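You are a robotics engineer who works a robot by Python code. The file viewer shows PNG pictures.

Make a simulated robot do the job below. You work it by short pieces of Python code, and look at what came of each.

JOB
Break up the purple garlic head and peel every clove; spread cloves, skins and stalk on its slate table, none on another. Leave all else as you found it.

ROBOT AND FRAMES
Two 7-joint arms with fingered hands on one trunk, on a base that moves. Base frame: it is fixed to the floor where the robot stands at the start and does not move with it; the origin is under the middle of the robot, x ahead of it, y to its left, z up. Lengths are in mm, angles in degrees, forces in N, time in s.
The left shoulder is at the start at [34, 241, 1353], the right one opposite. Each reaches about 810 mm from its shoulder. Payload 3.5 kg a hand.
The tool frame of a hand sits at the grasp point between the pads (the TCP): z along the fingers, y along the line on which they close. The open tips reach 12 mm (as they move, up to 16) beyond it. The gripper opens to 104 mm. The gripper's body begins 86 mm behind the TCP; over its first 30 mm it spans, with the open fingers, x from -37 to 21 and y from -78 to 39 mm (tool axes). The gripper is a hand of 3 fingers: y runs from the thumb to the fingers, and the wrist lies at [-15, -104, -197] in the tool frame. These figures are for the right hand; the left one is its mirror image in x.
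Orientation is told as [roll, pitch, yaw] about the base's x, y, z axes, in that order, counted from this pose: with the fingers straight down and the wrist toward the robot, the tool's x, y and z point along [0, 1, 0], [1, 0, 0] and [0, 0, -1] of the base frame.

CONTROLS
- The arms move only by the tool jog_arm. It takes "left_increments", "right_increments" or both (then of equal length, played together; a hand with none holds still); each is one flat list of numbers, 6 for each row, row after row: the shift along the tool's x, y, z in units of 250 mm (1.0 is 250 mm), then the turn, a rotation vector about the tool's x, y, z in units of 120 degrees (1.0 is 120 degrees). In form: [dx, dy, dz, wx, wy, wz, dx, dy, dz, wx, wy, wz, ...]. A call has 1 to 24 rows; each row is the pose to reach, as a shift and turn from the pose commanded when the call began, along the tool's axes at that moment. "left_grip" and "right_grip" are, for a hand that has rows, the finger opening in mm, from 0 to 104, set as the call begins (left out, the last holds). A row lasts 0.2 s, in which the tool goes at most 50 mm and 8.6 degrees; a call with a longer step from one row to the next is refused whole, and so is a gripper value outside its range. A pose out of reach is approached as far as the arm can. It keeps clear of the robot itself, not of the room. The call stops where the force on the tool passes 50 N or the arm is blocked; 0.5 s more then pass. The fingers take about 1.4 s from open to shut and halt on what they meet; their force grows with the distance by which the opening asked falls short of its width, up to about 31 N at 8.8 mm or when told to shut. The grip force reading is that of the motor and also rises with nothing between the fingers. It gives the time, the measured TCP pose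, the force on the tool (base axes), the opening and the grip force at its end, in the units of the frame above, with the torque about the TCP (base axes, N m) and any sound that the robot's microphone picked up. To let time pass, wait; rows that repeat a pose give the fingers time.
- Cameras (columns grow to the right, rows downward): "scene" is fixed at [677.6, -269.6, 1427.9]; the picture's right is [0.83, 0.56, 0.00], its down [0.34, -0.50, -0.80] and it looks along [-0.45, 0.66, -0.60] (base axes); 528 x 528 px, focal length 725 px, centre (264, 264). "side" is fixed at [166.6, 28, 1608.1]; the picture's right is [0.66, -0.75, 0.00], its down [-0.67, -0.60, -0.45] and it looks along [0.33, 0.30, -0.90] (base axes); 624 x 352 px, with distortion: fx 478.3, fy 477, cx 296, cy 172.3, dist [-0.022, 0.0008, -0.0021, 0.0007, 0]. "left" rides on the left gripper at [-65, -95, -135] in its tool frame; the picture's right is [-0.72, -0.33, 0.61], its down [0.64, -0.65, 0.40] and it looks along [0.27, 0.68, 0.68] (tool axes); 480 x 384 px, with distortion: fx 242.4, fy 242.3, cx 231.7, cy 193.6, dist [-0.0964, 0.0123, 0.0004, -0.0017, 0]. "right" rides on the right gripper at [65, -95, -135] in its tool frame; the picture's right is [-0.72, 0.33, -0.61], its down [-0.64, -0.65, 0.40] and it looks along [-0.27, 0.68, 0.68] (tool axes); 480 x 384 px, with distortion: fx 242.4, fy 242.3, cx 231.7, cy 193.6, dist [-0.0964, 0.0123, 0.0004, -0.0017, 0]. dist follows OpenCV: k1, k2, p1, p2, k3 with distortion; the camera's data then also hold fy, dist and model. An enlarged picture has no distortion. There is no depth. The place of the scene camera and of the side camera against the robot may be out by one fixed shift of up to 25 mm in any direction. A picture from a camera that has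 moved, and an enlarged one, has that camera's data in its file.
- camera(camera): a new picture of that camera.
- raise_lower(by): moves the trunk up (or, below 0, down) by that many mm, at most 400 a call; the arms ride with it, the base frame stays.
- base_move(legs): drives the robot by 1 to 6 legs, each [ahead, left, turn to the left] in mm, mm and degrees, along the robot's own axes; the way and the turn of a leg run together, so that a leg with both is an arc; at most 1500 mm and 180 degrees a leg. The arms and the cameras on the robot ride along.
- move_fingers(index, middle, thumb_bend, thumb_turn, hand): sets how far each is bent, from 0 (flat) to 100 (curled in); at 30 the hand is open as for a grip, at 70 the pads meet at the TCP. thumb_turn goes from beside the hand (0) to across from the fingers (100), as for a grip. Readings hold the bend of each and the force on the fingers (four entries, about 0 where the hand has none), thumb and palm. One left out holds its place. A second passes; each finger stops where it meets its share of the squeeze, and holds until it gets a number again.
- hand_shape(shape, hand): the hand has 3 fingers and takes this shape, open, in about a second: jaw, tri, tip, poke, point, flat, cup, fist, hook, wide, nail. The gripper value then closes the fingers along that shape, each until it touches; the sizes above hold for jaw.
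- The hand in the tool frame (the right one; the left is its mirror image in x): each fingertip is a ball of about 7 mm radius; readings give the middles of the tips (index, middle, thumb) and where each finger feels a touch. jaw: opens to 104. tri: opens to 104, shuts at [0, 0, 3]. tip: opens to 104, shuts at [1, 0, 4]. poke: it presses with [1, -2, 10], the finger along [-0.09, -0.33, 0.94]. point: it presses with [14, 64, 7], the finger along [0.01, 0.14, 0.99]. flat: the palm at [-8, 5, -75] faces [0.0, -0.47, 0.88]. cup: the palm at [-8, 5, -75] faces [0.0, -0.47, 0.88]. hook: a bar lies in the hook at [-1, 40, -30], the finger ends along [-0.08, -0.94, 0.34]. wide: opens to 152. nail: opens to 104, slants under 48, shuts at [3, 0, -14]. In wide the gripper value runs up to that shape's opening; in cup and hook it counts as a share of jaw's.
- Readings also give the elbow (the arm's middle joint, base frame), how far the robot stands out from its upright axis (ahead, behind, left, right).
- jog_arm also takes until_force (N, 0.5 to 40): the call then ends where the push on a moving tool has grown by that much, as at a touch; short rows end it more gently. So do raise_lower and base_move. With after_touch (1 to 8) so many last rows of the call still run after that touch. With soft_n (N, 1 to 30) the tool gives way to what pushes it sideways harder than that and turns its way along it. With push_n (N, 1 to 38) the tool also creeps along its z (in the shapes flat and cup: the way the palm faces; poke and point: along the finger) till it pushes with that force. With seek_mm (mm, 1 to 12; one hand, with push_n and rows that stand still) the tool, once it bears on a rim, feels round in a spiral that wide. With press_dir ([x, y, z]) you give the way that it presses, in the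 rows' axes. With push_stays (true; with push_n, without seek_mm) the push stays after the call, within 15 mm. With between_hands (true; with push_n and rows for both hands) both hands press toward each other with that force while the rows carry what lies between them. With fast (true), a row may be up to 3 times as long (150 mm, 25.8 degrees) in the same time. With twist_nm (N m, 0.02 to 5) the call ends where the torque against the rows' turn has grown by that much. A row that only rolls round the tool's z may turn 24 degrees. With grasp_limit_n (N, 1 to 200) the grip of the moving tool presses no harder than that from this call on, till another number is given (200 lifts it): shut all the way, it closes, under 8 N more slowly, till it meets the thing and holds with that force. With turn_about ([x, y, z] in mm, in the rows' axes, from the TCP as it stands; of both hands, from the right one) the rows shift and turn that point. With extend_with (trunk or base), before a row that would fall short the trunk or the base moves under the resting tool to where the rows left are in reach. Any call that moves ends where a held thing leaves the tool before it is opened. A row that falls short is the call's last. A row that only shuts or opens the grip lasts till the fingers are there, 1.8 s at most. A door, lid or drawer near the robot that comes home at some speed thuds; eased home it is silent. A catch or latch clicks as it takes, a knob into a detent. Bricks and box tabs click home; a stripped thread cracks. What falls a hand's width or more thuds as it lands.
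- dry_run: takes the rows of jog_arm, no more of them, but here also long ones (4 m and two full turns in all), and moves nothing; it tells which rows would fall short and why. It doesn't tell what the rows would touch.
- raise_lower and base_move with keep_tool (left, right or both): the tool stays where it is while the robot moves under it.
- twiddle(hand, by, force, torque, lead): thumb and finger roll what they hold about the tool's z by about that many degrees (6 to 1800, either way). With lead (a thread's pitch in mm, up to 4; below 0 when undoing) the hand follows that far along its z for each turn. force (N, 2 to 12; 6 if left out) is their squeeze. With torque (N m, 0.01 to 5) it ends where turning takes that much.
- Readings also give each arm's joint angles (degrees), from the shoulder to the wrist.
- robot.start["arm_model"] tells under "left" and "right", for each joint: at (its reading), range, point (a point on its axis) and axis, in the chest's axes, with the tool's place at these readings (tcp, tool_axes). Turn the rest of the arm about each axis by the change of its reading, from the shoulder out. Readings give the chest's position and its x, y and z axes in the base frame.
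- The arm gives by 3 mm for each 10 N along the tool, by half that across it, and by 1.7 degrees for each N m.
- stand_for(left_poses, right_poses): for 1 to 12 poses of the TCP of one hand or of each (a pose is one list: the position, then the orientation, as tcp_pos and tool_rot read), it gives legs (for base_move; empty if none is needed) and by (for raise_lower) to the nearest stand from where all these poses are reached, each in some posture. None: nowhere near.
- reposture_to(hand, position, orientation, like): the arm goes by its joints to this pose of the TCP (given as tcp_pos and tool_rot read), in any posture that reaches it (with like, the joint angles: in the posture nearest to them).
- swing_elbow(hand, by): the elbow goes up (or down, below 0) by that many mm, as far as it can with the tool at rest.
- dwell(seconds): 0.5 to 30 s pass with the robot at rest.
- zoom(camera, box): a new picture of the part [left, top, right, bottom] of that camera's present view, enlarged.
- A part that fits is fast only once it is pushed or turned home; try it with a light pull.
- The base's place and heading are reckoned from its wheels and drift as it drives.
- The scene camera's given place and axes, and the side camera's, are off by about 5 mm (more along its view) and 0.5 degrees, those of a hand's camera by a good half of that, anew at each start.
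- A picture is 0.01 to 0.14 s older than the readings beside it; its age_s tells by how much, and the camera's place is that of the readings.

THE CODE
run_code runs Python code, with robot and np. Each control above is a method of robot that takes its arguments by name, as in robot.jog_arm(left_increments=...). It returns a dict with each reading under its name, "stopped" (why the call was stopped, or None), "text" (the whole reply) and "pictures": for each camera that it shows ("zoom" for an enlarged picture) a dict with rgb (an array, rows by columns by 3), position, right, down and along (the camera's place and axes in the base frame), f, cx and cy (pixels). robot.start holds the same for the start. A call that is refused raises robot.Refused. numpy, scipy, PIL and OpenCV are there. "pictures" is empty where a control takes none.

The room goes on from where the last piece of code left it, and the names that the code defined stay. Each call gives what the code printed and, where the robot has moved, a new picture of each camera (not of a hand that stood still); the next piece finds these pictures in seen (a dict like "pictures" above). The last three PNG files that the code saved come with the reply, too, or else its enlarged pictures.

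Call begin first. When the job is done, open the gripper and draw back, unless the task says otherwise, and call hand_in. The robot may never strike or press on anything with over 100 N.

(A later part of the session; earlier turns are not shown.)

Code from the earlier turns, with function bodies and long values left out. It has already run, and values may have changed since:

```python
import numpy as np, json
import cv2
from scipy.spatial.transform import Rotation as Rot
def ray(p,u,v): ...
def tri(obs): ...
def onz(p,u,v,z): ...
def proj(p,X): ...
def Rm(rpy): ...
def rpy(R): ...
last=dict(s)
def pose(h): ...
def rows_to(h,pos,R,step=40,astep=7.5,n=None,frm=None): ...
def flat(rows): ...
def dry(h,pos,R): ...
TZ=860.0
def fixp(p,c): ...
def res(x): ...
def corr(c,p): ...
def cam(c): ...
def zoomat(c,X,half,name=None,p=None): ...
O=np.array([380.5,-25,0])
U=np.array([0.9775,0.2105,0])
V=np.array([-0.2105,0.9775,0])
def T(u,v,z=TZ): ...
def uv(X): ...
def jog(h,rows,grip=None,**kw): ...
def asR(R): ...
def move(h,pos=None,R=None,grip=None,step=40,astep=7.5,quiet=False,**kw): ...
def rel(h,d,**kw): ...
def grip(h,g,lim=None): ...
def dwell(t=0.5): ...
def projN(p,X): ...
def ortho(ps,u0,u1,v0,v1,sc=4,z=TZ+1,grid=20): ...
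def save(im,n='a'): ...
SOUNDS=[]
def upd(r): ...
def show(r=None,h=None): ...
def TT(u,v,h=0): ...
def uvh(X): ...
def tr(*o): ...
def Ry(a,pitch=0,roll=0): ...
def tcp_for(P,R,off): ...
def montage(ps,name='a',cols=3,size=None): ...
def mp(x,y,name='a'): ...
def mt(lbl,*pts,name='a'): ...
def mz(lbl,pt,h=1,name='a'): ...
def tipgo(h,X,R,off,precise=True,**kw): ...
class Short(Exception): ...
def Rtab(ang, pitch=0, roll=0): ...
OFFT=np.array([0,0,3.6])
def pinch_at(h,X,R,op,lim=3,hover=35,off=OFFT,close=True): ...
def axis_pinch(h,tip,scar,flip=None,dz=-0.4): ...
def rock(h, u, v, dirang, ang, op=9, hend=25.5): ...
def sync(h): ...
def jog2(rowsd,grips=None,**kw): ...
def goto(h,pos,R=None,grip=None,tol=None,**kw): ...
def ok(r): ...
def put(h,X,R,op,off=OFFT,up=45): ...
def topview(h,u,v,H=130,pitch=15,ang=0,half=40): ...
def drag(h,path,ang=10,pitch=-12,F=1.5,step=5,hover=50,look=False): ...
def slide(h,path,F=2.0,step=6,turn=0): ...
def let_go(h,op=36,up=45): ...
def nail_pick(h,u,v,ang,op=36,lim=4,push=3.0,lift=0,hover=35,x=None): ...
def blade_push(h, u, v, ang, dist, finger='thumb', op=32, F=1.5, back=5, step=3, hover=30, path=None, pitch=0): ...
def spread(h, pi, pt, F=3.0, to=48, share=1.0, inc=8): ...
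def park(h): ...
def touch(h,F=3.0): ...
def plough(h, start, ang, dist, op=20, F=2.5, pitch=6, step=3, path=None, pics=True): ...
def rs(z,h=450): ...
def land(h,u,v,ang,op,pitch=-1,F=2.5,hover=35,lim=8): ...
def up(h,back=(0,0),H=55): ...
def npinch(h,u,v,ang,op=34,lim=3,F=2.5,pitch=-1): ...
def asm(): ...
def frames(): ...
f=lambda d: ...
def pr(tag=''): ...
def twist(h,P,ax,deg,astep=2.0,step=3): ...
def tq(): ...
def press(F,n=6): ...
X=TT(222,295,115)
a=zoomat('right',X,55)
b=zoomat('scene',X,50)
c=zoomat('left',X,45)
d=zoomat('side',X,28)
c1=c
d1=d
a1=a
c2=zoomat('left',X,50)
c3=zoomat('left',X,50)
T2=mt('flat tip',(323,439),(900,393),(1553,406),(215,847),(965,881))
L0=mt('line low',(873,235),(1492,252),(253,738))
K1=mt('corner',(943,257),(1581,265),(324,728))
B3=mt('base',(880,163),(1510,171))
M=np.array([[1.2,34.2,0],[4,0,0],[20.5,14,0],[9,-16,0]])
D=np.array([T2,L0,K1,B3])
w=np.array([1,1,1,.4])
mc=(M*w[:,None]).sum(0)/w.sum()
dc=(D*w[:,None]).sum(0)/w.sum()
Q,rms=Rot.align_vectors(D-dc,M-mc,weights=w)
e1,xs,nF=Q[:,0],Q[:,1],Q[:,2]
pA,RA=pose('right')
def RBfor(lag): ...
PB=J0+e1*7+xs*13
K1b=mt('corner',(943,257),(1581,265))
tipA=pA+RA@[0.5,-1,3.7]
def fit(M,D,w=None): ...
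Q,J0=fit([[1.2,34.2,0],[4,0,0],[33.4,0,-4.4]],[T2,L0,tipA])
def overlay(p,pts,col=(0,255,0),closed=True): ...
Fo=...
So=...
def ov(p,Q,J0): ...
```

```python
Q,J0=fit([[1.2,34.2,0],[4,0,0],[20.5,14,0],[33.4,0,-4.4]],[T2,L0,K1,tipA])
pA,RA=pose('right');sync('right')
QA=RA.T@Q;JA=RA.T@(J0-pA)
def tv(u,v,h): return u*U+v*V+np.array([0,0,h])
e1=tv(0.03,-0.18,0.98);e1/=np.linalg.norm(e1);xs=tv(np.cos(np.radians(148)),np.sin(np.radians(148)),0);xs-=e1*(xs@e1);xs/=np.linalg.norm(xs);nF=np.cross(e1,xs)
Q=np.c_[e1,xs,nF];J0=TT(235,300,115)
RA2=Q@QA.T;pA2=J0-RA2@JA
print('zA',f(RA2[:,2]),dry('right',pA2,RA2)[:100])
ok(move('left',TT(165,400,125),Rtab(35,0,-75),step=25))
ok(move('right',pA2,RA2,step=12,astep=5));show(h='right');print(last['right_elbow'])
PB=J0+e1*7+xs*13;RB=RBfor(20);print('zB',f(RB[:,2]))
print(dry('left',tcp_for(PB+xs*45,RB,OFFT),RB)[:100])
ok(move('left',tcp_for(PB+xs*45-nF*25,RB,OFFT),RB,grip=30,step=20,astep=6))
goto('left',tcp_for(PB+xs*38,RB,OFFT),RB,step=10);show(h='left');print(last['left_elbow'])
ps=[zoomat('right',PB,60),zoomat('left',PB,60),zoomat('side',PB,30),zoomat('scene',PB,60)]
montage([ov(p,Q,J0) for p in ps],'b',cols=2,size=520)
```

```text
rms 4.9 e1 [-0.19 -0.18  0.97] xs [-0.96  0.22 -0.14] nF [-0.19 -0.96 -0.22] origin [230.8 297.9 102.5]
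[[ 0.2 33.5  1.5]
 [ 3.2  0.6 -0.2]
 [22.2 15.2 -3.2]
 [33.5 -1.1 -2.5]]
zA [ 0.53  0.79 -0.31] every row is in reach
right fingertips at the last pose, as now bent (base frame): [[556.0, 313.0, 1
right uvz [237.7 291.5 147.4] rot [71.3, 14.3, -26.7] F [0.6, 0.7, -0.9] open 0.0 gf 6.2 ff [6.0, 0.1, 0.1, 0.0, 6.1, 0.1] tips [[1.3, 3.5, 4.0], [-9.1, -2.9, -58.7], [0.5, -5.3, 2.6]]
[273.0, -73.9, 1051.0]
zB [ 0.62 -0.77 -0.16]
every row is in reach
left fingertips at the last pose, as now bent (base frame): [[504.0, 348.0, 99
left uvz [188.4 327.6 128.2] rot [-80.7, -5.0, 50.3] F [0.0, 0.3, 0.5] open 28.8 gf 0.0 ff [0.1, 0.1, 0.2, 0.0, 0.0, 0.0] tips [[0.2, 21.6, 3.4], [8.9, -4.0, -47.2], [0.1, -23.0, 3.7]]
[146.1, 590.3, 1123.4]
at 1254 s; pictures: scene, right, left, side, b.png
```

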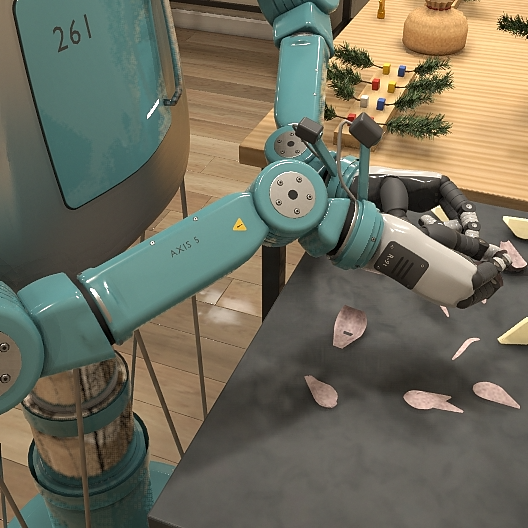

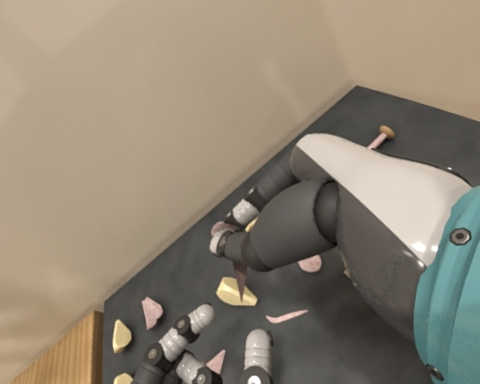

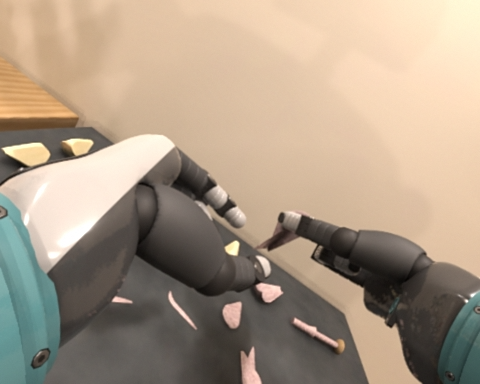

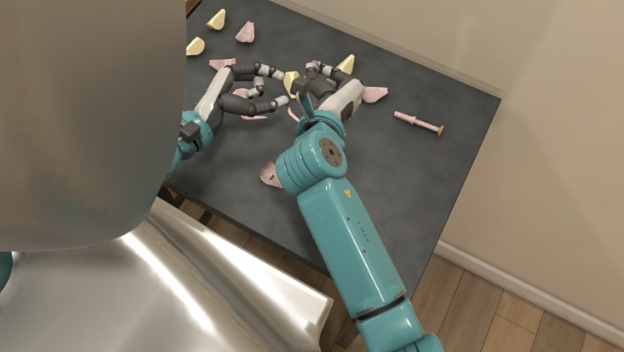

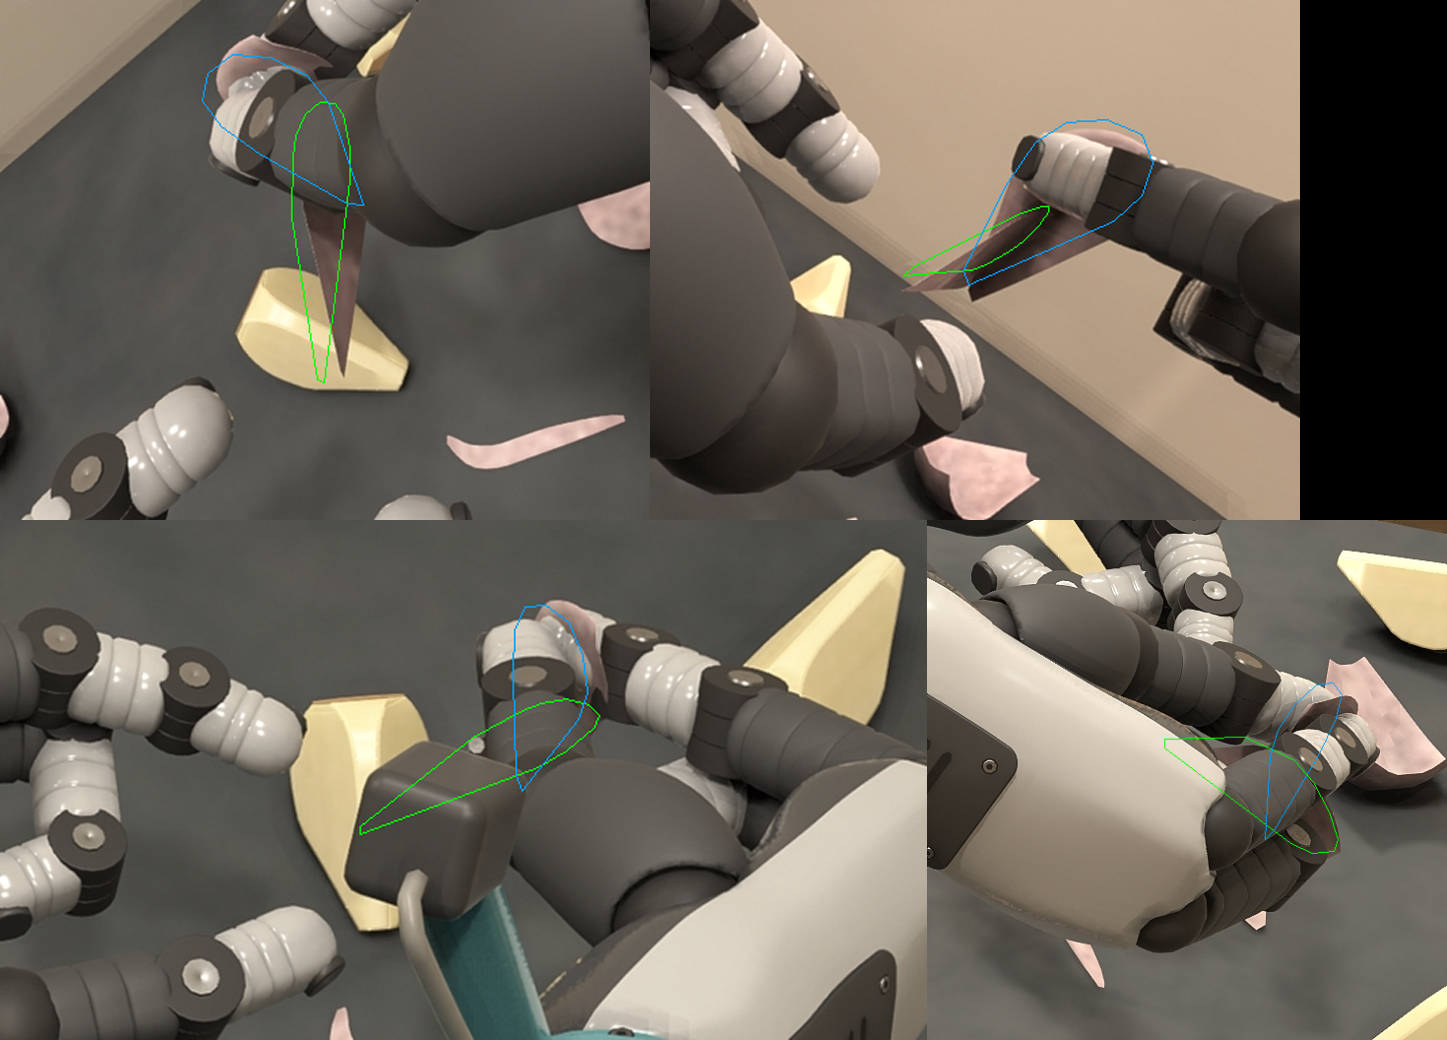

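```python
J0=J0+nF*2.2;PB=J0+e1*7.5+xs*13
r=move('left',tcp_for(PB+xs*10,RB,OFFT),RB,step=4,until_force=3)
r=move('left',tcp_for(PB,RB,OFFT),RB,grip=20,step=3,until_force=3);show(h='left');show(h='right')
ps=[zoomat('right',PB,55),zoomat('left',PB,55)]
grip('left',0,6);dwell(0.7);show(h='left');show(h='right')
ps+=[zoomat('right',PB,55),zoomat('left',PB,55)]
montage(ps,'a',cols=2,size=560)
```

```text
left uvz [219.1 306.3 124.1] rot [-80.7, -5.1, 50.2] F [-0.3, 0.5, 1.5] open 20.3 gf 0.1 ff [0.0, 0.0, 0.0, 0.1, 0.0, 0.0] tips [[0.4, 15.1, 4.5], [8.2, -4.1, -48.5], [-0.2, -15.7, 1.7]]
right uvz [237.7 291.6 147.4] rot [71.4, 14.4, -26.6] F [-0.5, -0.1, -0.1] open 0.0 gf 5.9 ff [6.1, 0.0, 0.1, 0.1, 6.0, 0.1] tips [[1.3, 3.5, 4.0], [-9.1, -2.9, -58.7], [-0.3, -5.8, 2.7]]
left uvz [219.3 306.6 124.3] rot [-80.8, -4.9, 50.3] F [0.6, 0.7, 0.1] open 0.1 gf 6.0 ff [7.7, 0.0, 0.0, 0.0, 5.9, 0.0] tips [[-2.0, 3.3, 5.1], [9.7, -3.6, -54.1], [-0.7, -10.3, 2.8]]
right uvz [237.3 291.1 147.3] rot [71.4, 14.4, -26.6] F [-0.3, -2.0, -0.1] open 0.0 gf 5.9 ff [6.1, 0.1, 0.0, 0.0, 6.5, 0.0] tips [[1.3, 3.5, 4.0], [-9.1, -2.9, -58.7], [-0.3, -5.8, 2.7]]
at 1259 s; pictures: scene, left, side, a.png
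```

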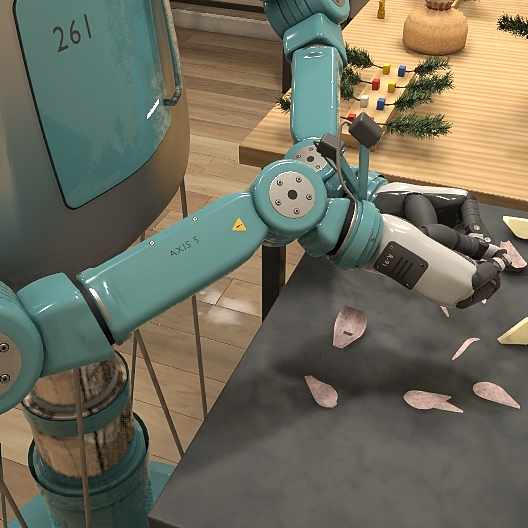

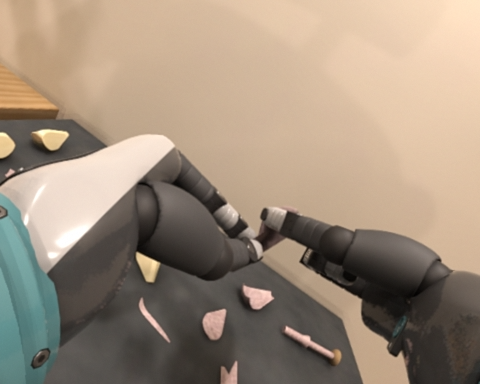

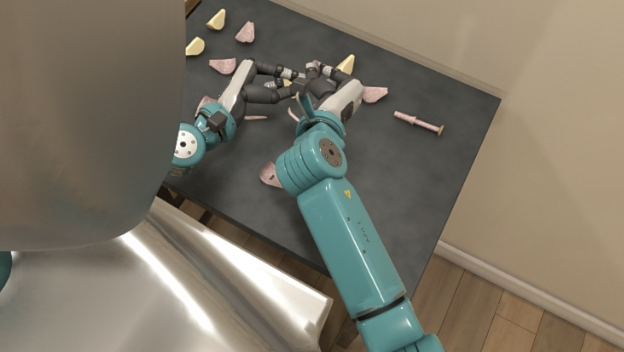

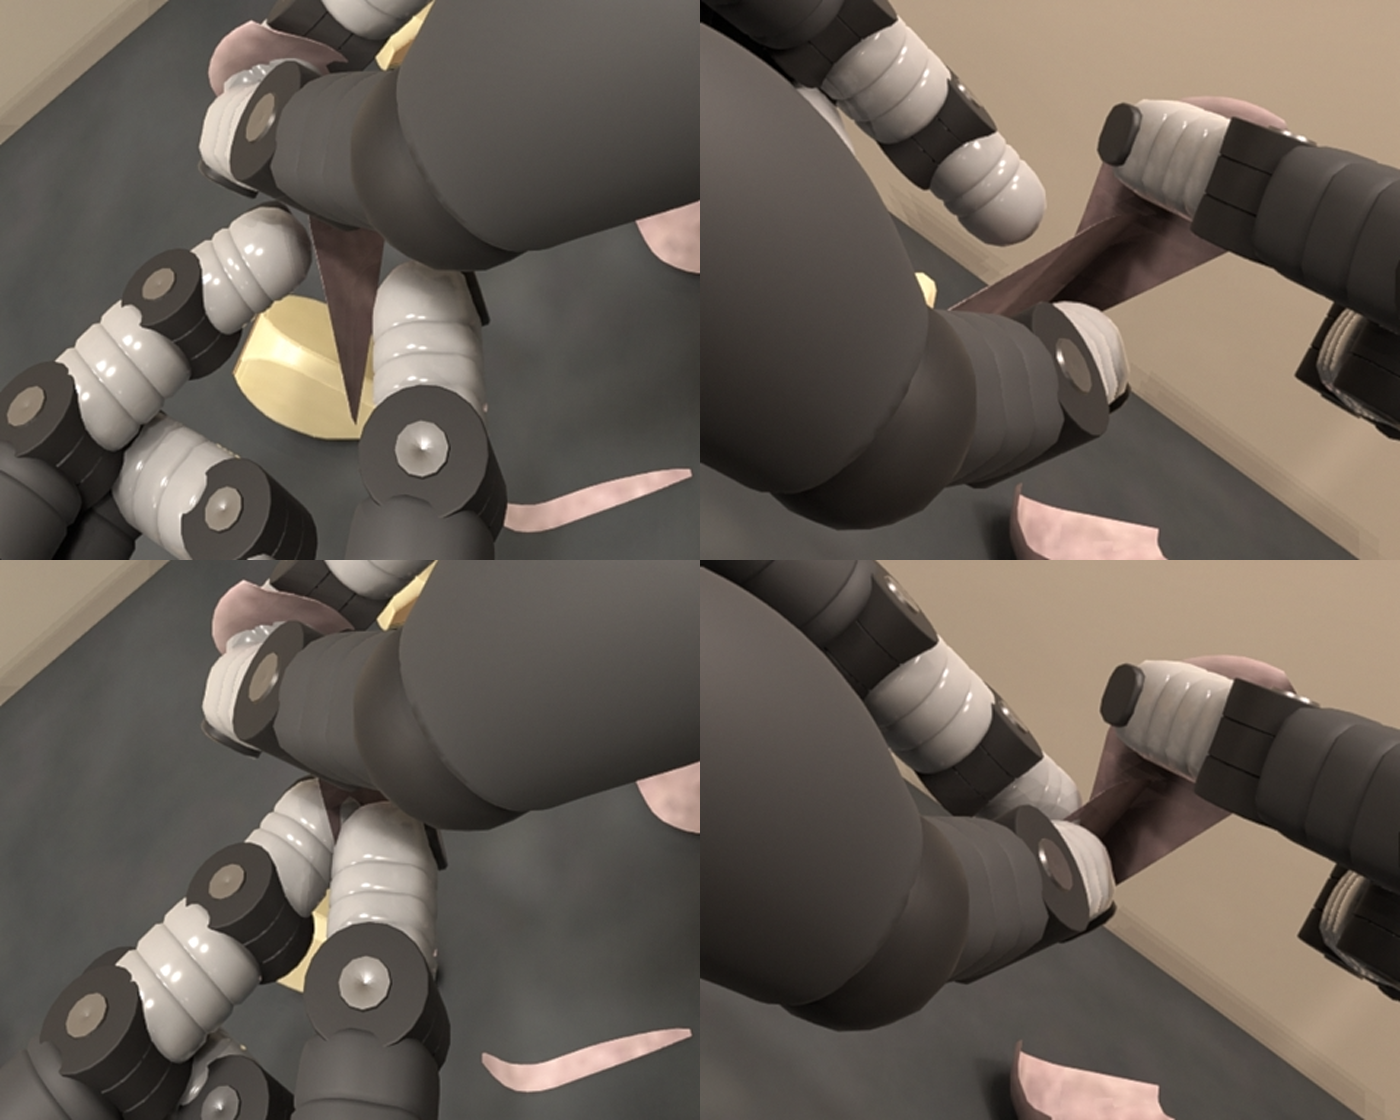

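```python
def both(lim): jog2({'left':[np.zeros(6)]*2,'right':[np.zeros(6)]*2},{'left':0,'right':0},grasp_limit_n=lim);dwell(0.5)
def tq(tag=''):
    dwell(0.5);out=[]
    for h in ('left','right'):
        Fm=np.array(last[h+'_mean force']);M=np.array(last[h+'_ft_torque'])+np.cross((pose(h)[0]-J0-e1*12)/1000,Fm)
        out.append(round(float(M@e1),3))
    print(tag,'T',out,'F(a,x,n)',(Q.T@np.array(last['left_mean force'])).round(1),'ff',[last[h+'_finger forces'][i] for h in ('left','right') for i in (0,4)],'open',last['left_opening'],last['right_opening'])
    return out
def null(h='left',k=0.6,tol=1.5,n=2):
    for i in range(n):
        Fm=np.array(last[h+'_mean force'])
        if np.linalg.norm(Fm)<tol: break
        d=Fm*k;d*=min(1,4/np.linalg.norm(d));rel(h,d,step=1.5);dwell(0.5)
both(15);tq();null();both(31);tq()
ims=[]
for k in range(4):
    twist('right',J0-nF*3,e1,10);tq(k);null()
    if k in (1,3): ims+=[zoomat('right',PB,55),zoomat('side',J0+e1*20,22)]
montage(ims,'a',cols=2,size=520)
```

```text
T [0.024, -0.024] F(a,x,n) [-0.7  0.4 -2.3] ff [15.4, 13.2, 14.3, 14.0] open 0.1 0.0
 T [0.04, -0.04] F(a,x,n) [-0.1  0.2 -1.3] ff [27.8, 26.4, 30.2, 29.9] open 0.1 0.0
0 T [0.113, -0.141] F(a,x,n) [-0.4  0.7 -0.8] ff [27.8, 26.8, 30.9, 30.1] open 0.1 0.0
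1 T [0.156, -0.133] F(a,x,n) [-0.2  1.1 -1.4] ff [29.2, 28.3, 31.9, 30.8] open 0.1 0.0
2 T [0.31, -0.297] F(a,x,n) [ 0.6  1.6 -0. ] ff [31.5, 31.5, 33.6, 31.8] open 0.1 0.0
3 T [0.479, -0.45] F(a,x,n) [1.4 1.8 0. ] ff [34.7, 34.9, 38.0, 36.1] open 0.1 0.0
at 1279 s; pictures: scene, right, left, side, a.png
```

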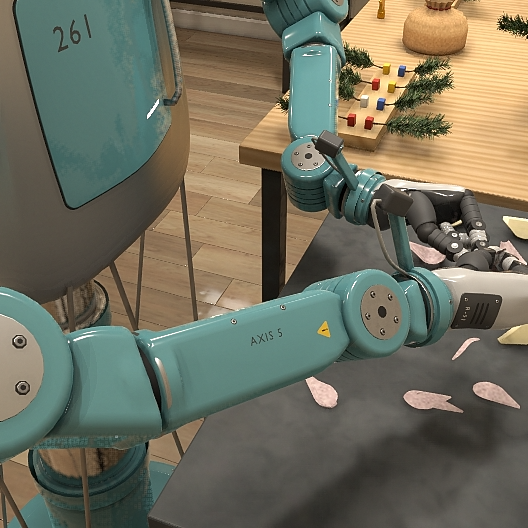

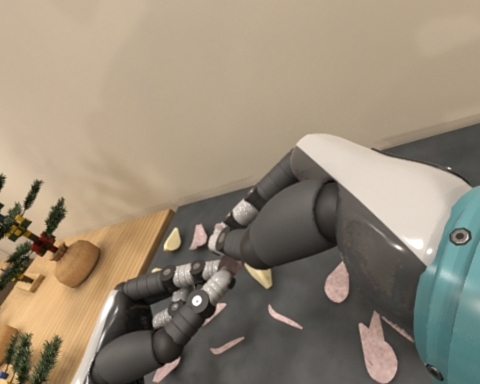

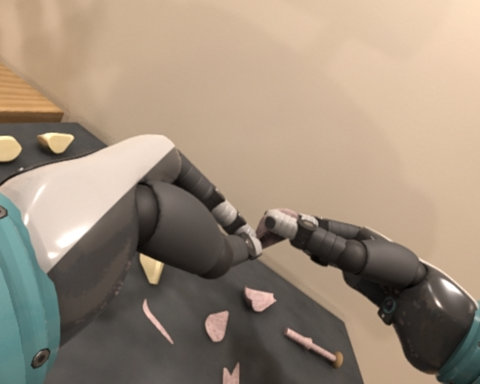

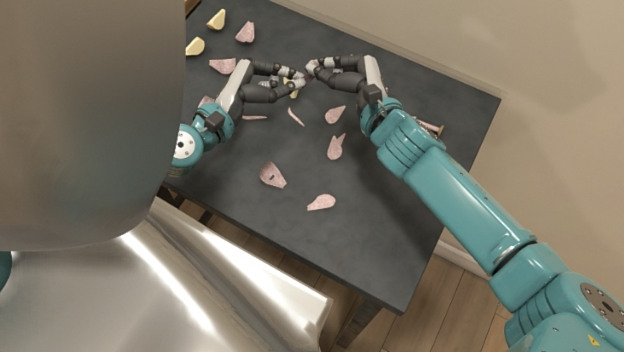

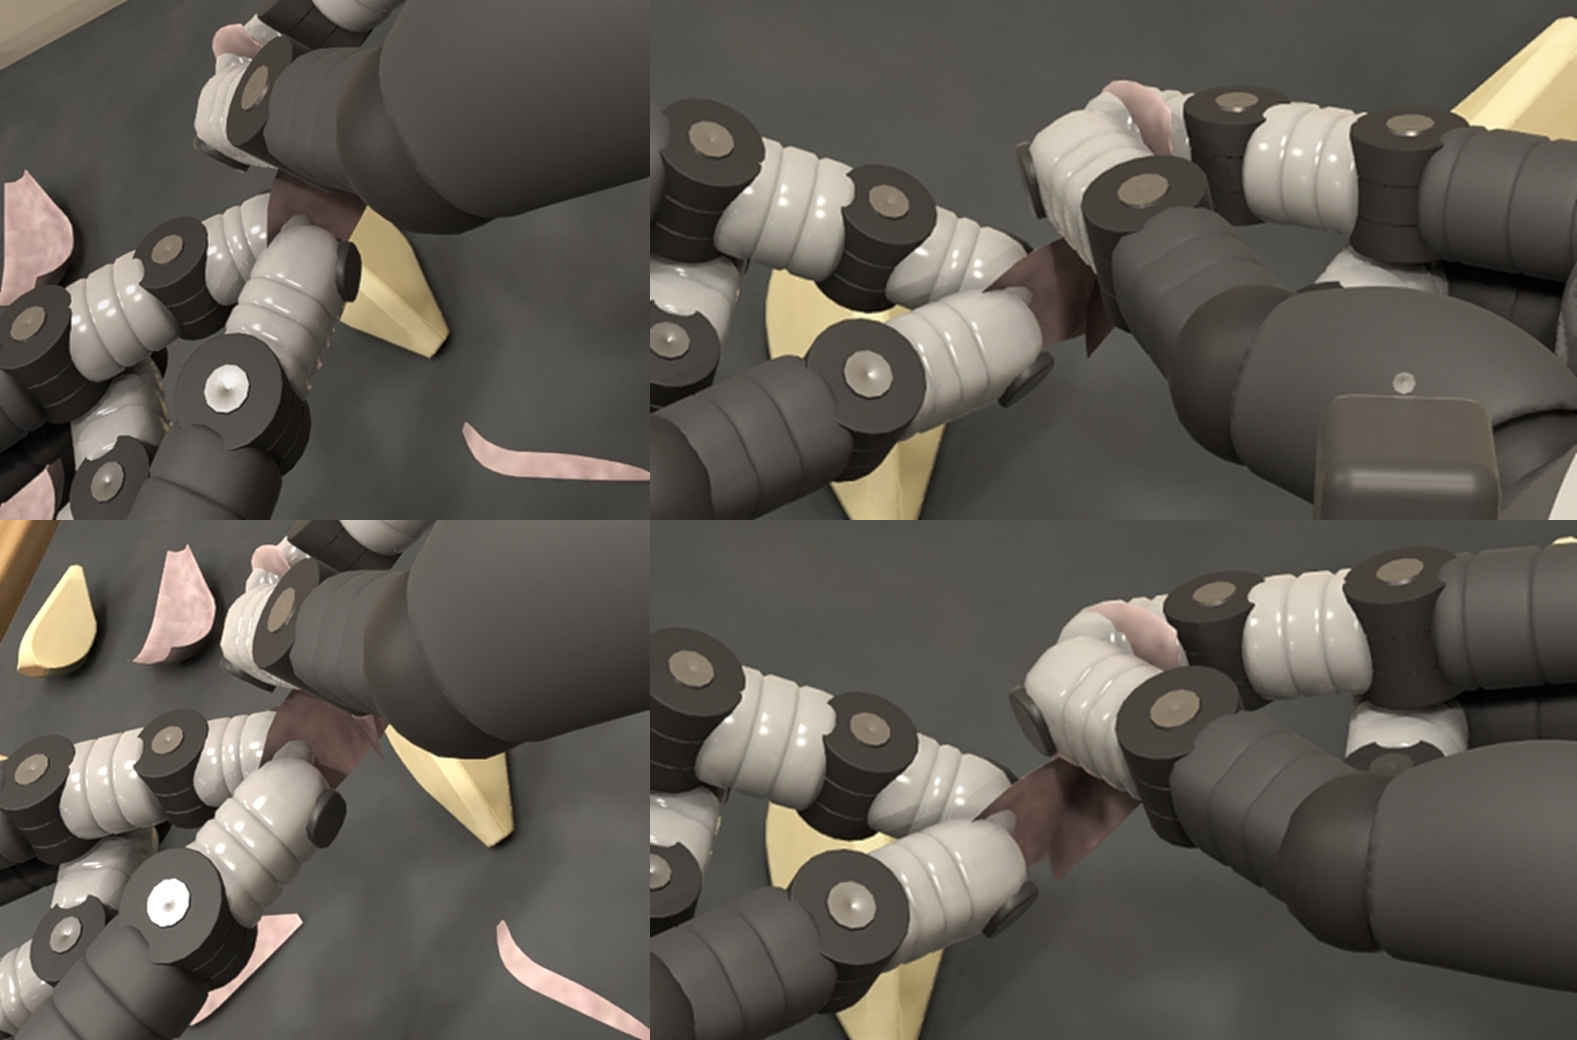

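```python
ims=[]
for k in range(3):
    twist('left',J0,e1,-7);T=tq(k);null()
    ims+=[zoomat('side',J0+e1*20,20)]
    if abs(T[0])>0.9: break
ims+=[zoomat('left',J0+e1*15,45)]
show(h='left');show(h='right')
montage(ims,'a',cols=2,size=520)
```

```text
0 T [0.515, -0.542] F(a,x,n) [0.7 1.  0.2] ff [36.5, 37.3, 39.1, 38.6] open 0.1 0.0
1 T [0.61, -0.62] F(a,x,n) [1.1 1.1 0.8] ff [37.5, 38.1, 40.5, 39.9] open 0.1 0.0
2 T [0.623, -0.62] F(a,x,n) [1.6 1.4 3. ] ff [35.7, 38.5, 40.9, 39.9] open 0.1 0.0
left uvz [220.7 313.2 131.2] rot [-79.3, -1.5, 29.6] F [-0.5, 0.3, 0.1] open 0.1 gf 31.3 ff [0.1, 0.1, 0.0, 0.0, 0.0, 0.0] tips [[-6.3, -21.4, -9.4], [8.6, -0.1, -59.4], [5.3, 10.8, -6.1]]
right uvz [237.2 294.8 146.2] rot [75.0, 8.3, 13.4] F [0.3, 1.0, 0.1] open 0.0 gf 31.6 ff [0.0, 0.1, 0.0, 0.1, 0.1, 0.0] tips [[5.7, -21.5, -7.7], [-9.1, 0.7, -58.2], [-2.4, 14.0, -5.6]]
at 1288 s; pictures: scene, left, side, a.png
```

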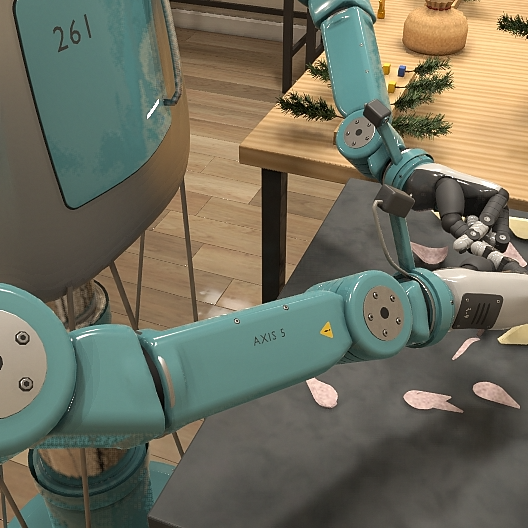

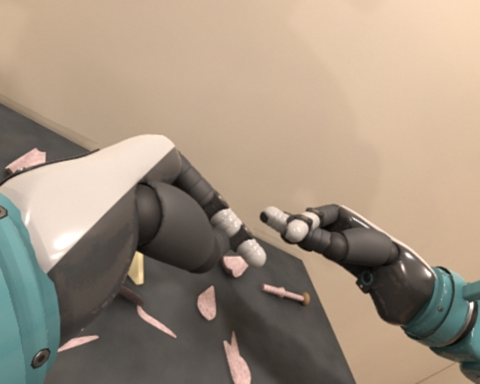

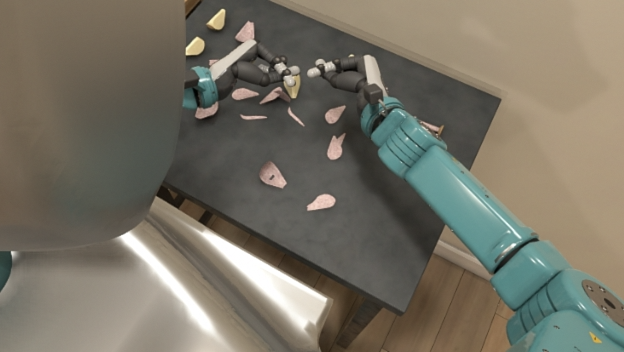

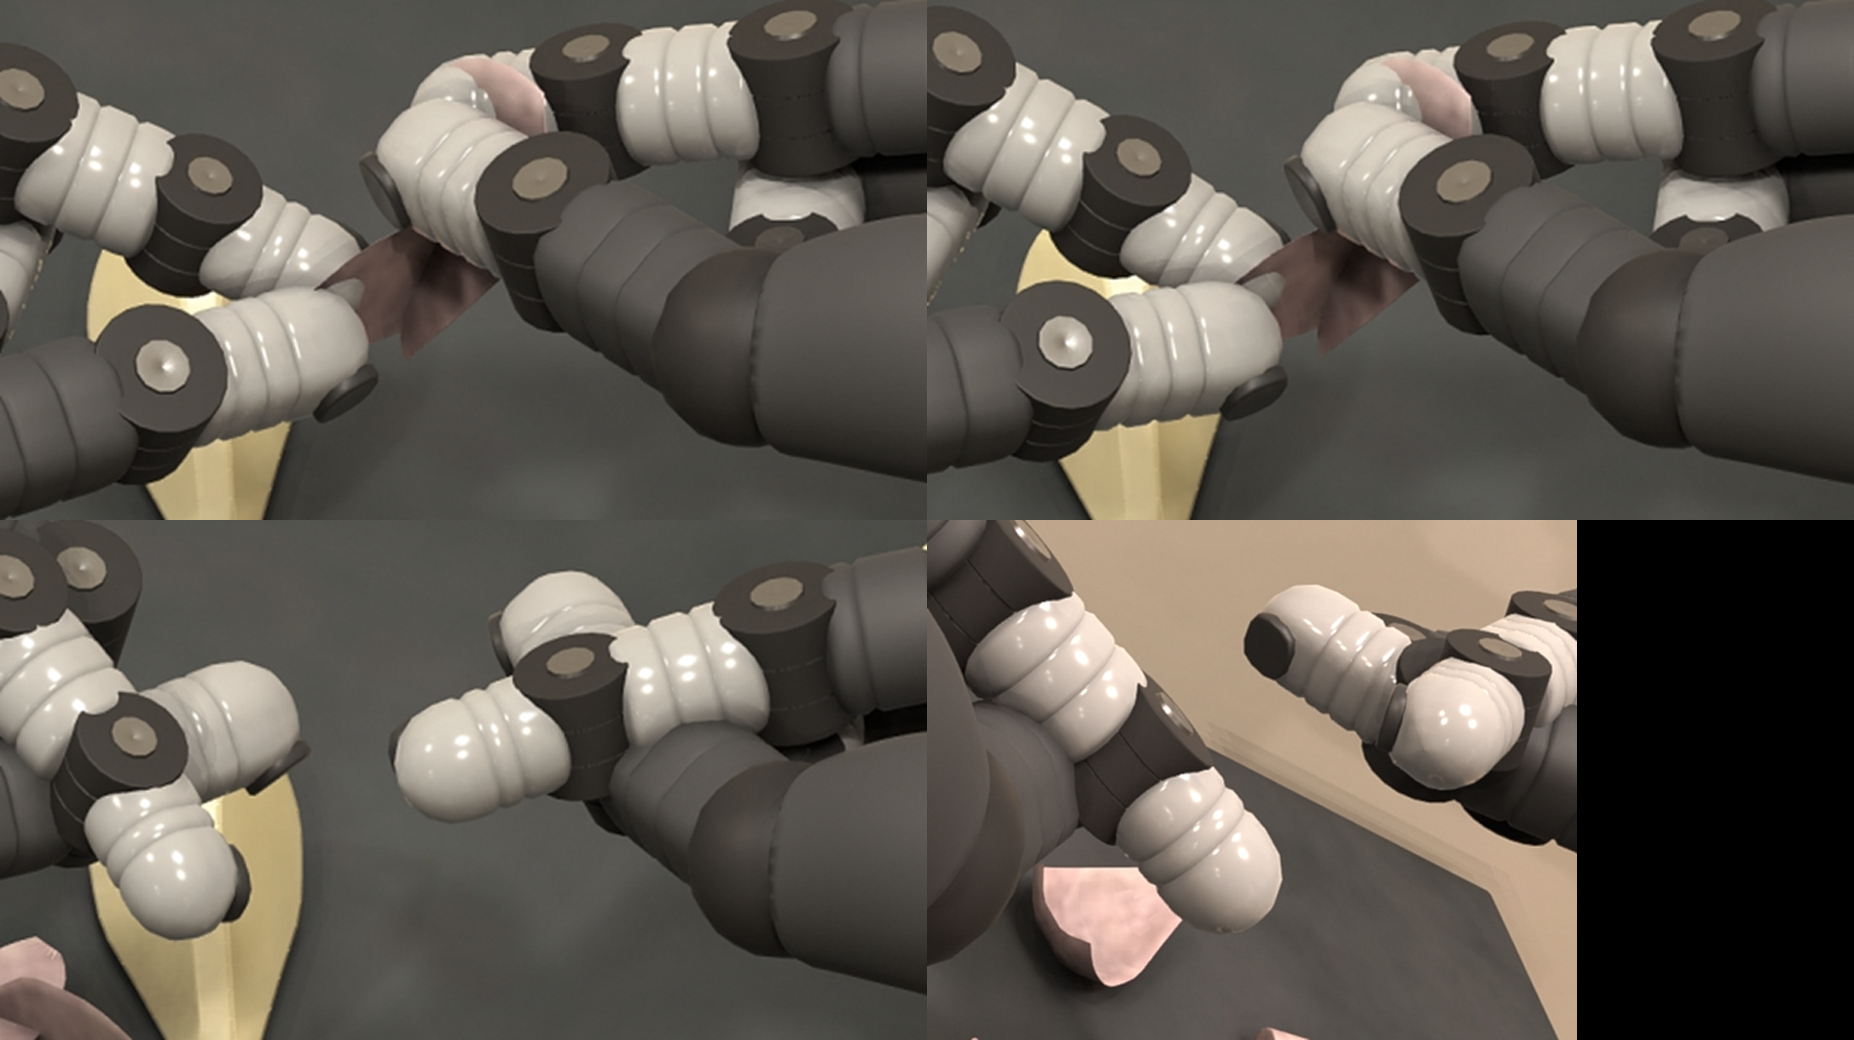

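```python
print(SOUNDS[-2:])
sync('left');sync('right')
jog2({'left':[np.zeros(6)]*2,'right':[np.zeros(6)]*2},{'left':30,'right':30},grasp_limit_n=6);dwell(1.0)
rel('left',V*60+[0,0,20],step=20);rel('right',-V*70+[0,0,10],step=20)
ok(move('right',TT(210,170,150),Rtab(30),step=25))
ok(move('left',TT(290,450,140),Rtab(-50,0),step=25))
show(h='left');show(h='right')
X=TT(250,375,8)
a=zoomat('left',X,55);b=zoomat('side',X,28);c=zoomat('scene',X,45);d=zoomat('right',X,35)
montage([a,b,c,d],'a',cols=2,size=520)
```

```text
[(531.0, 'heard: pop'), (578.7, 'heard: pop')]
Traceback (most recent call last):
  File "code171", line 5, in <module>
    ok(move('right',TT(210,170,150),Rtab(30),step=25))
                    ~~^^^^^^^^^^^^^
  File "code21", line 13, in TT
    def TT(u,v,h=0): return T(u,v,TZ+h)
                            ~^^^^^^^^^^
TypeError: 'list' object is not callable
at 1293 s; pictures: scene, right, left, side
```

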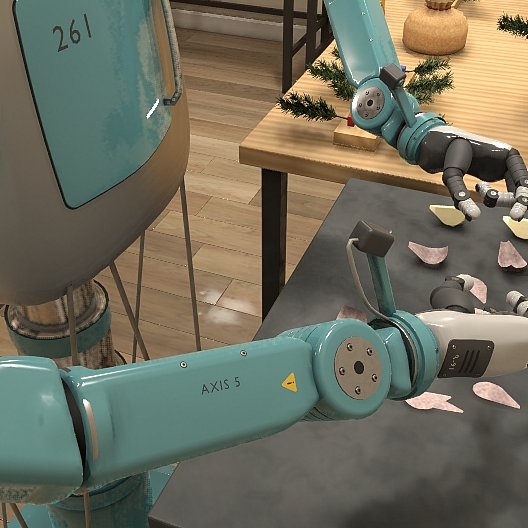

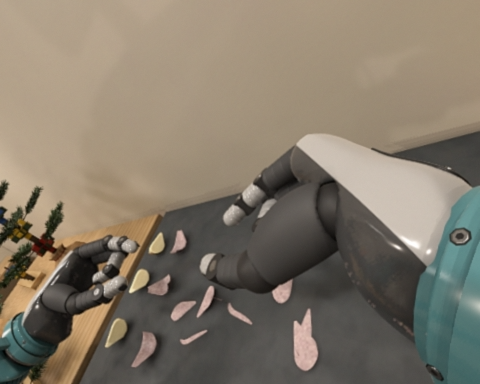

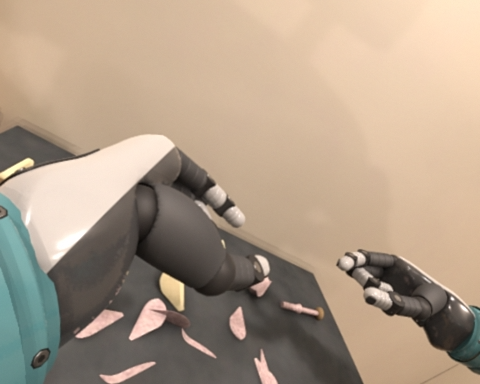

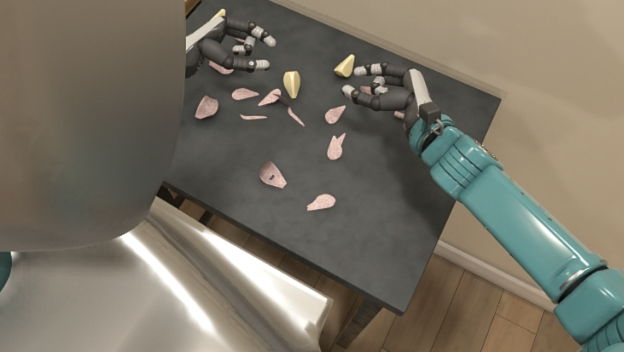

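```python
def TT(u,v,h=0): return O+u*U+v*V+np.array([0,0,TZ+h])
print(O,uvh(TT(10,20,30)))
def T(u,v,z): return O+u*U+v*V+np.array([0,0,z])
ok(move('right',TT(210,170,150),Rtab(30),step=25))
ok(move('left',TT(290,450,140),Rtab(-50,0),step=25))
show(h='left');show(h='right')
X=TT(250,375,8)
a=zoomat('left',X,55);b=zoomat('side',X,28);c=zoomat('scene',X,45);d=zoomat('right',X,35)
montage([a,b,c,d],'a',cols=2,size=520)
```

```text
[380.5 -25.    0. ] [10. 20. 30.]
left uvz [289.3 449.8 139.8] rot [-0.1, -0.2, -38.0] F [-0.2, 0.6, -0.5] open 30.0 gf 0.1 ff [0.0, 0.1, 0.0, 0.1, 0.0, 0.1] tips [[0.5, 23.0, 3.8], [8.9, -3.3, -46.9], [0.1, -22.2, 3.7]]
right uvz [211.4 169.5 151.3] rot [0.0, -0.1, 42.0] F [0.0, -0.8, 0.3] open 30.2 gf 0.1 ff [0.0, 0.0, 0.1, 0.1, 0.0, 0.1] tips [[0.4, 20.9, 3.9], [-8.3, -3.6, -47.1], [0.6, -22.6, 2.2]]
at 1299 s; pictures: scene, right, left, side, a.png
```

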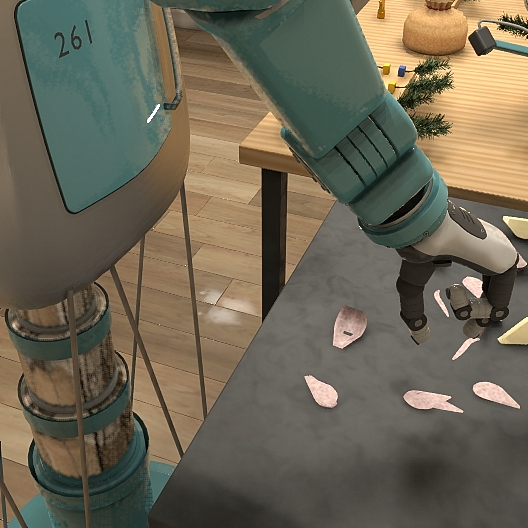

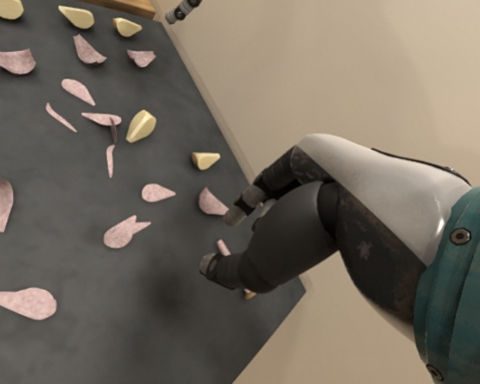

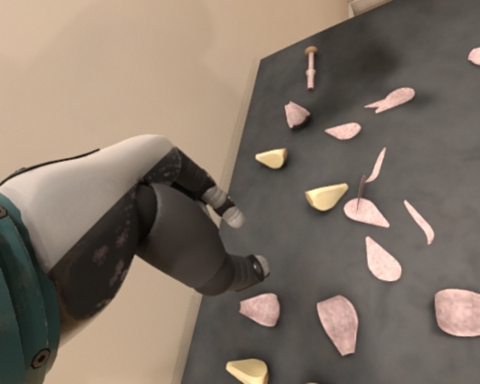

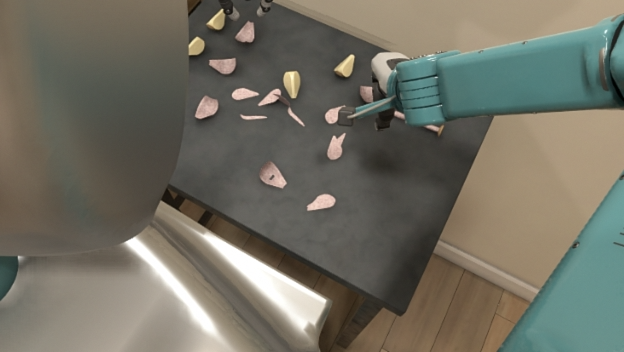

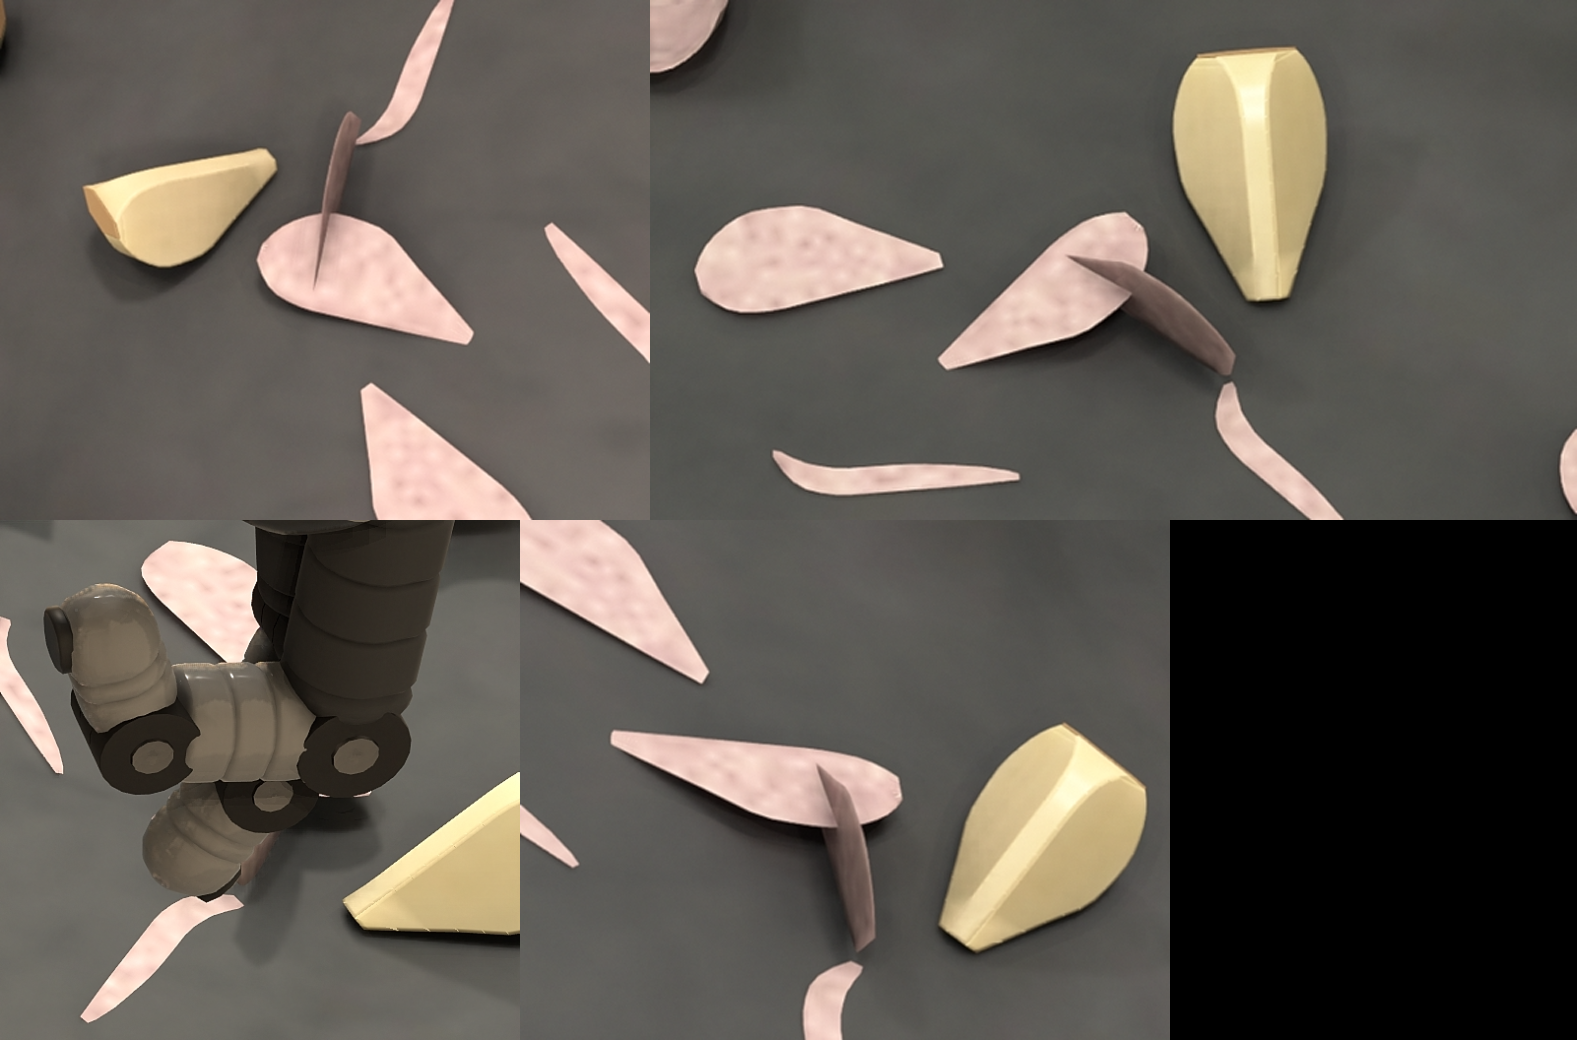

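```python
L0=mt('L0',(315,289),(1067,255),(817,764))
C1=mt('cross',(1132,294),(837,827))
T2=mt('F tip',(471,339),(941,364),(612,738))
B3=mt('F base',(1127,212),(899,779))
S1=mt('S base a',(352,112),(1235,357),(874,938))
S2=mt('S base b',(1227,376),(860,951))
Q,J0=fit([[1.2,34.2,0],[4,0,0],[24,0,0],[49,0,0]],[T2,L0,C1,S1])
montage([ov(p,Q,J0) for p in (a,b,d)],'b',cols=2,size=640)
print(last['right_elbow'],last['right_joint angles'])
```

```text
L0 [247.  383.7   6.2] [1.0, 0.9, 1.1]
cross [243.5 367.1   8.2] [0.6, 0.6]
F tip [215.  394.4   0.1] [1.3, 1.2, 1.2]
F base [261.4 379.    6.7] [0.7, 0.7]
S base a [237.5 338.7  14.4] [1.0, 0.7, 1.0]
S base b [238.8 342.1   3.6] [0.3, 0.3]
rms 3.7 e1 [-0.22 -0.96  0.18] xs [-0.97  0.2  -0.15] nF [ 0.11 -0.2  -0.97] origin [248.4 388.    5.1]
[[ 0.5 34.3  0. ]
 [ 4.7  0.3 -0.4]
 [21.7  0.2  0.6]
 [51.4 -0.6 -0.3]]
[460.3, -81.2, 1414.0] [113.7, 14.5, -141.8, 108.2, 36.8, -30.7, 102.5]
at 1299 s; pictures: b.png
```

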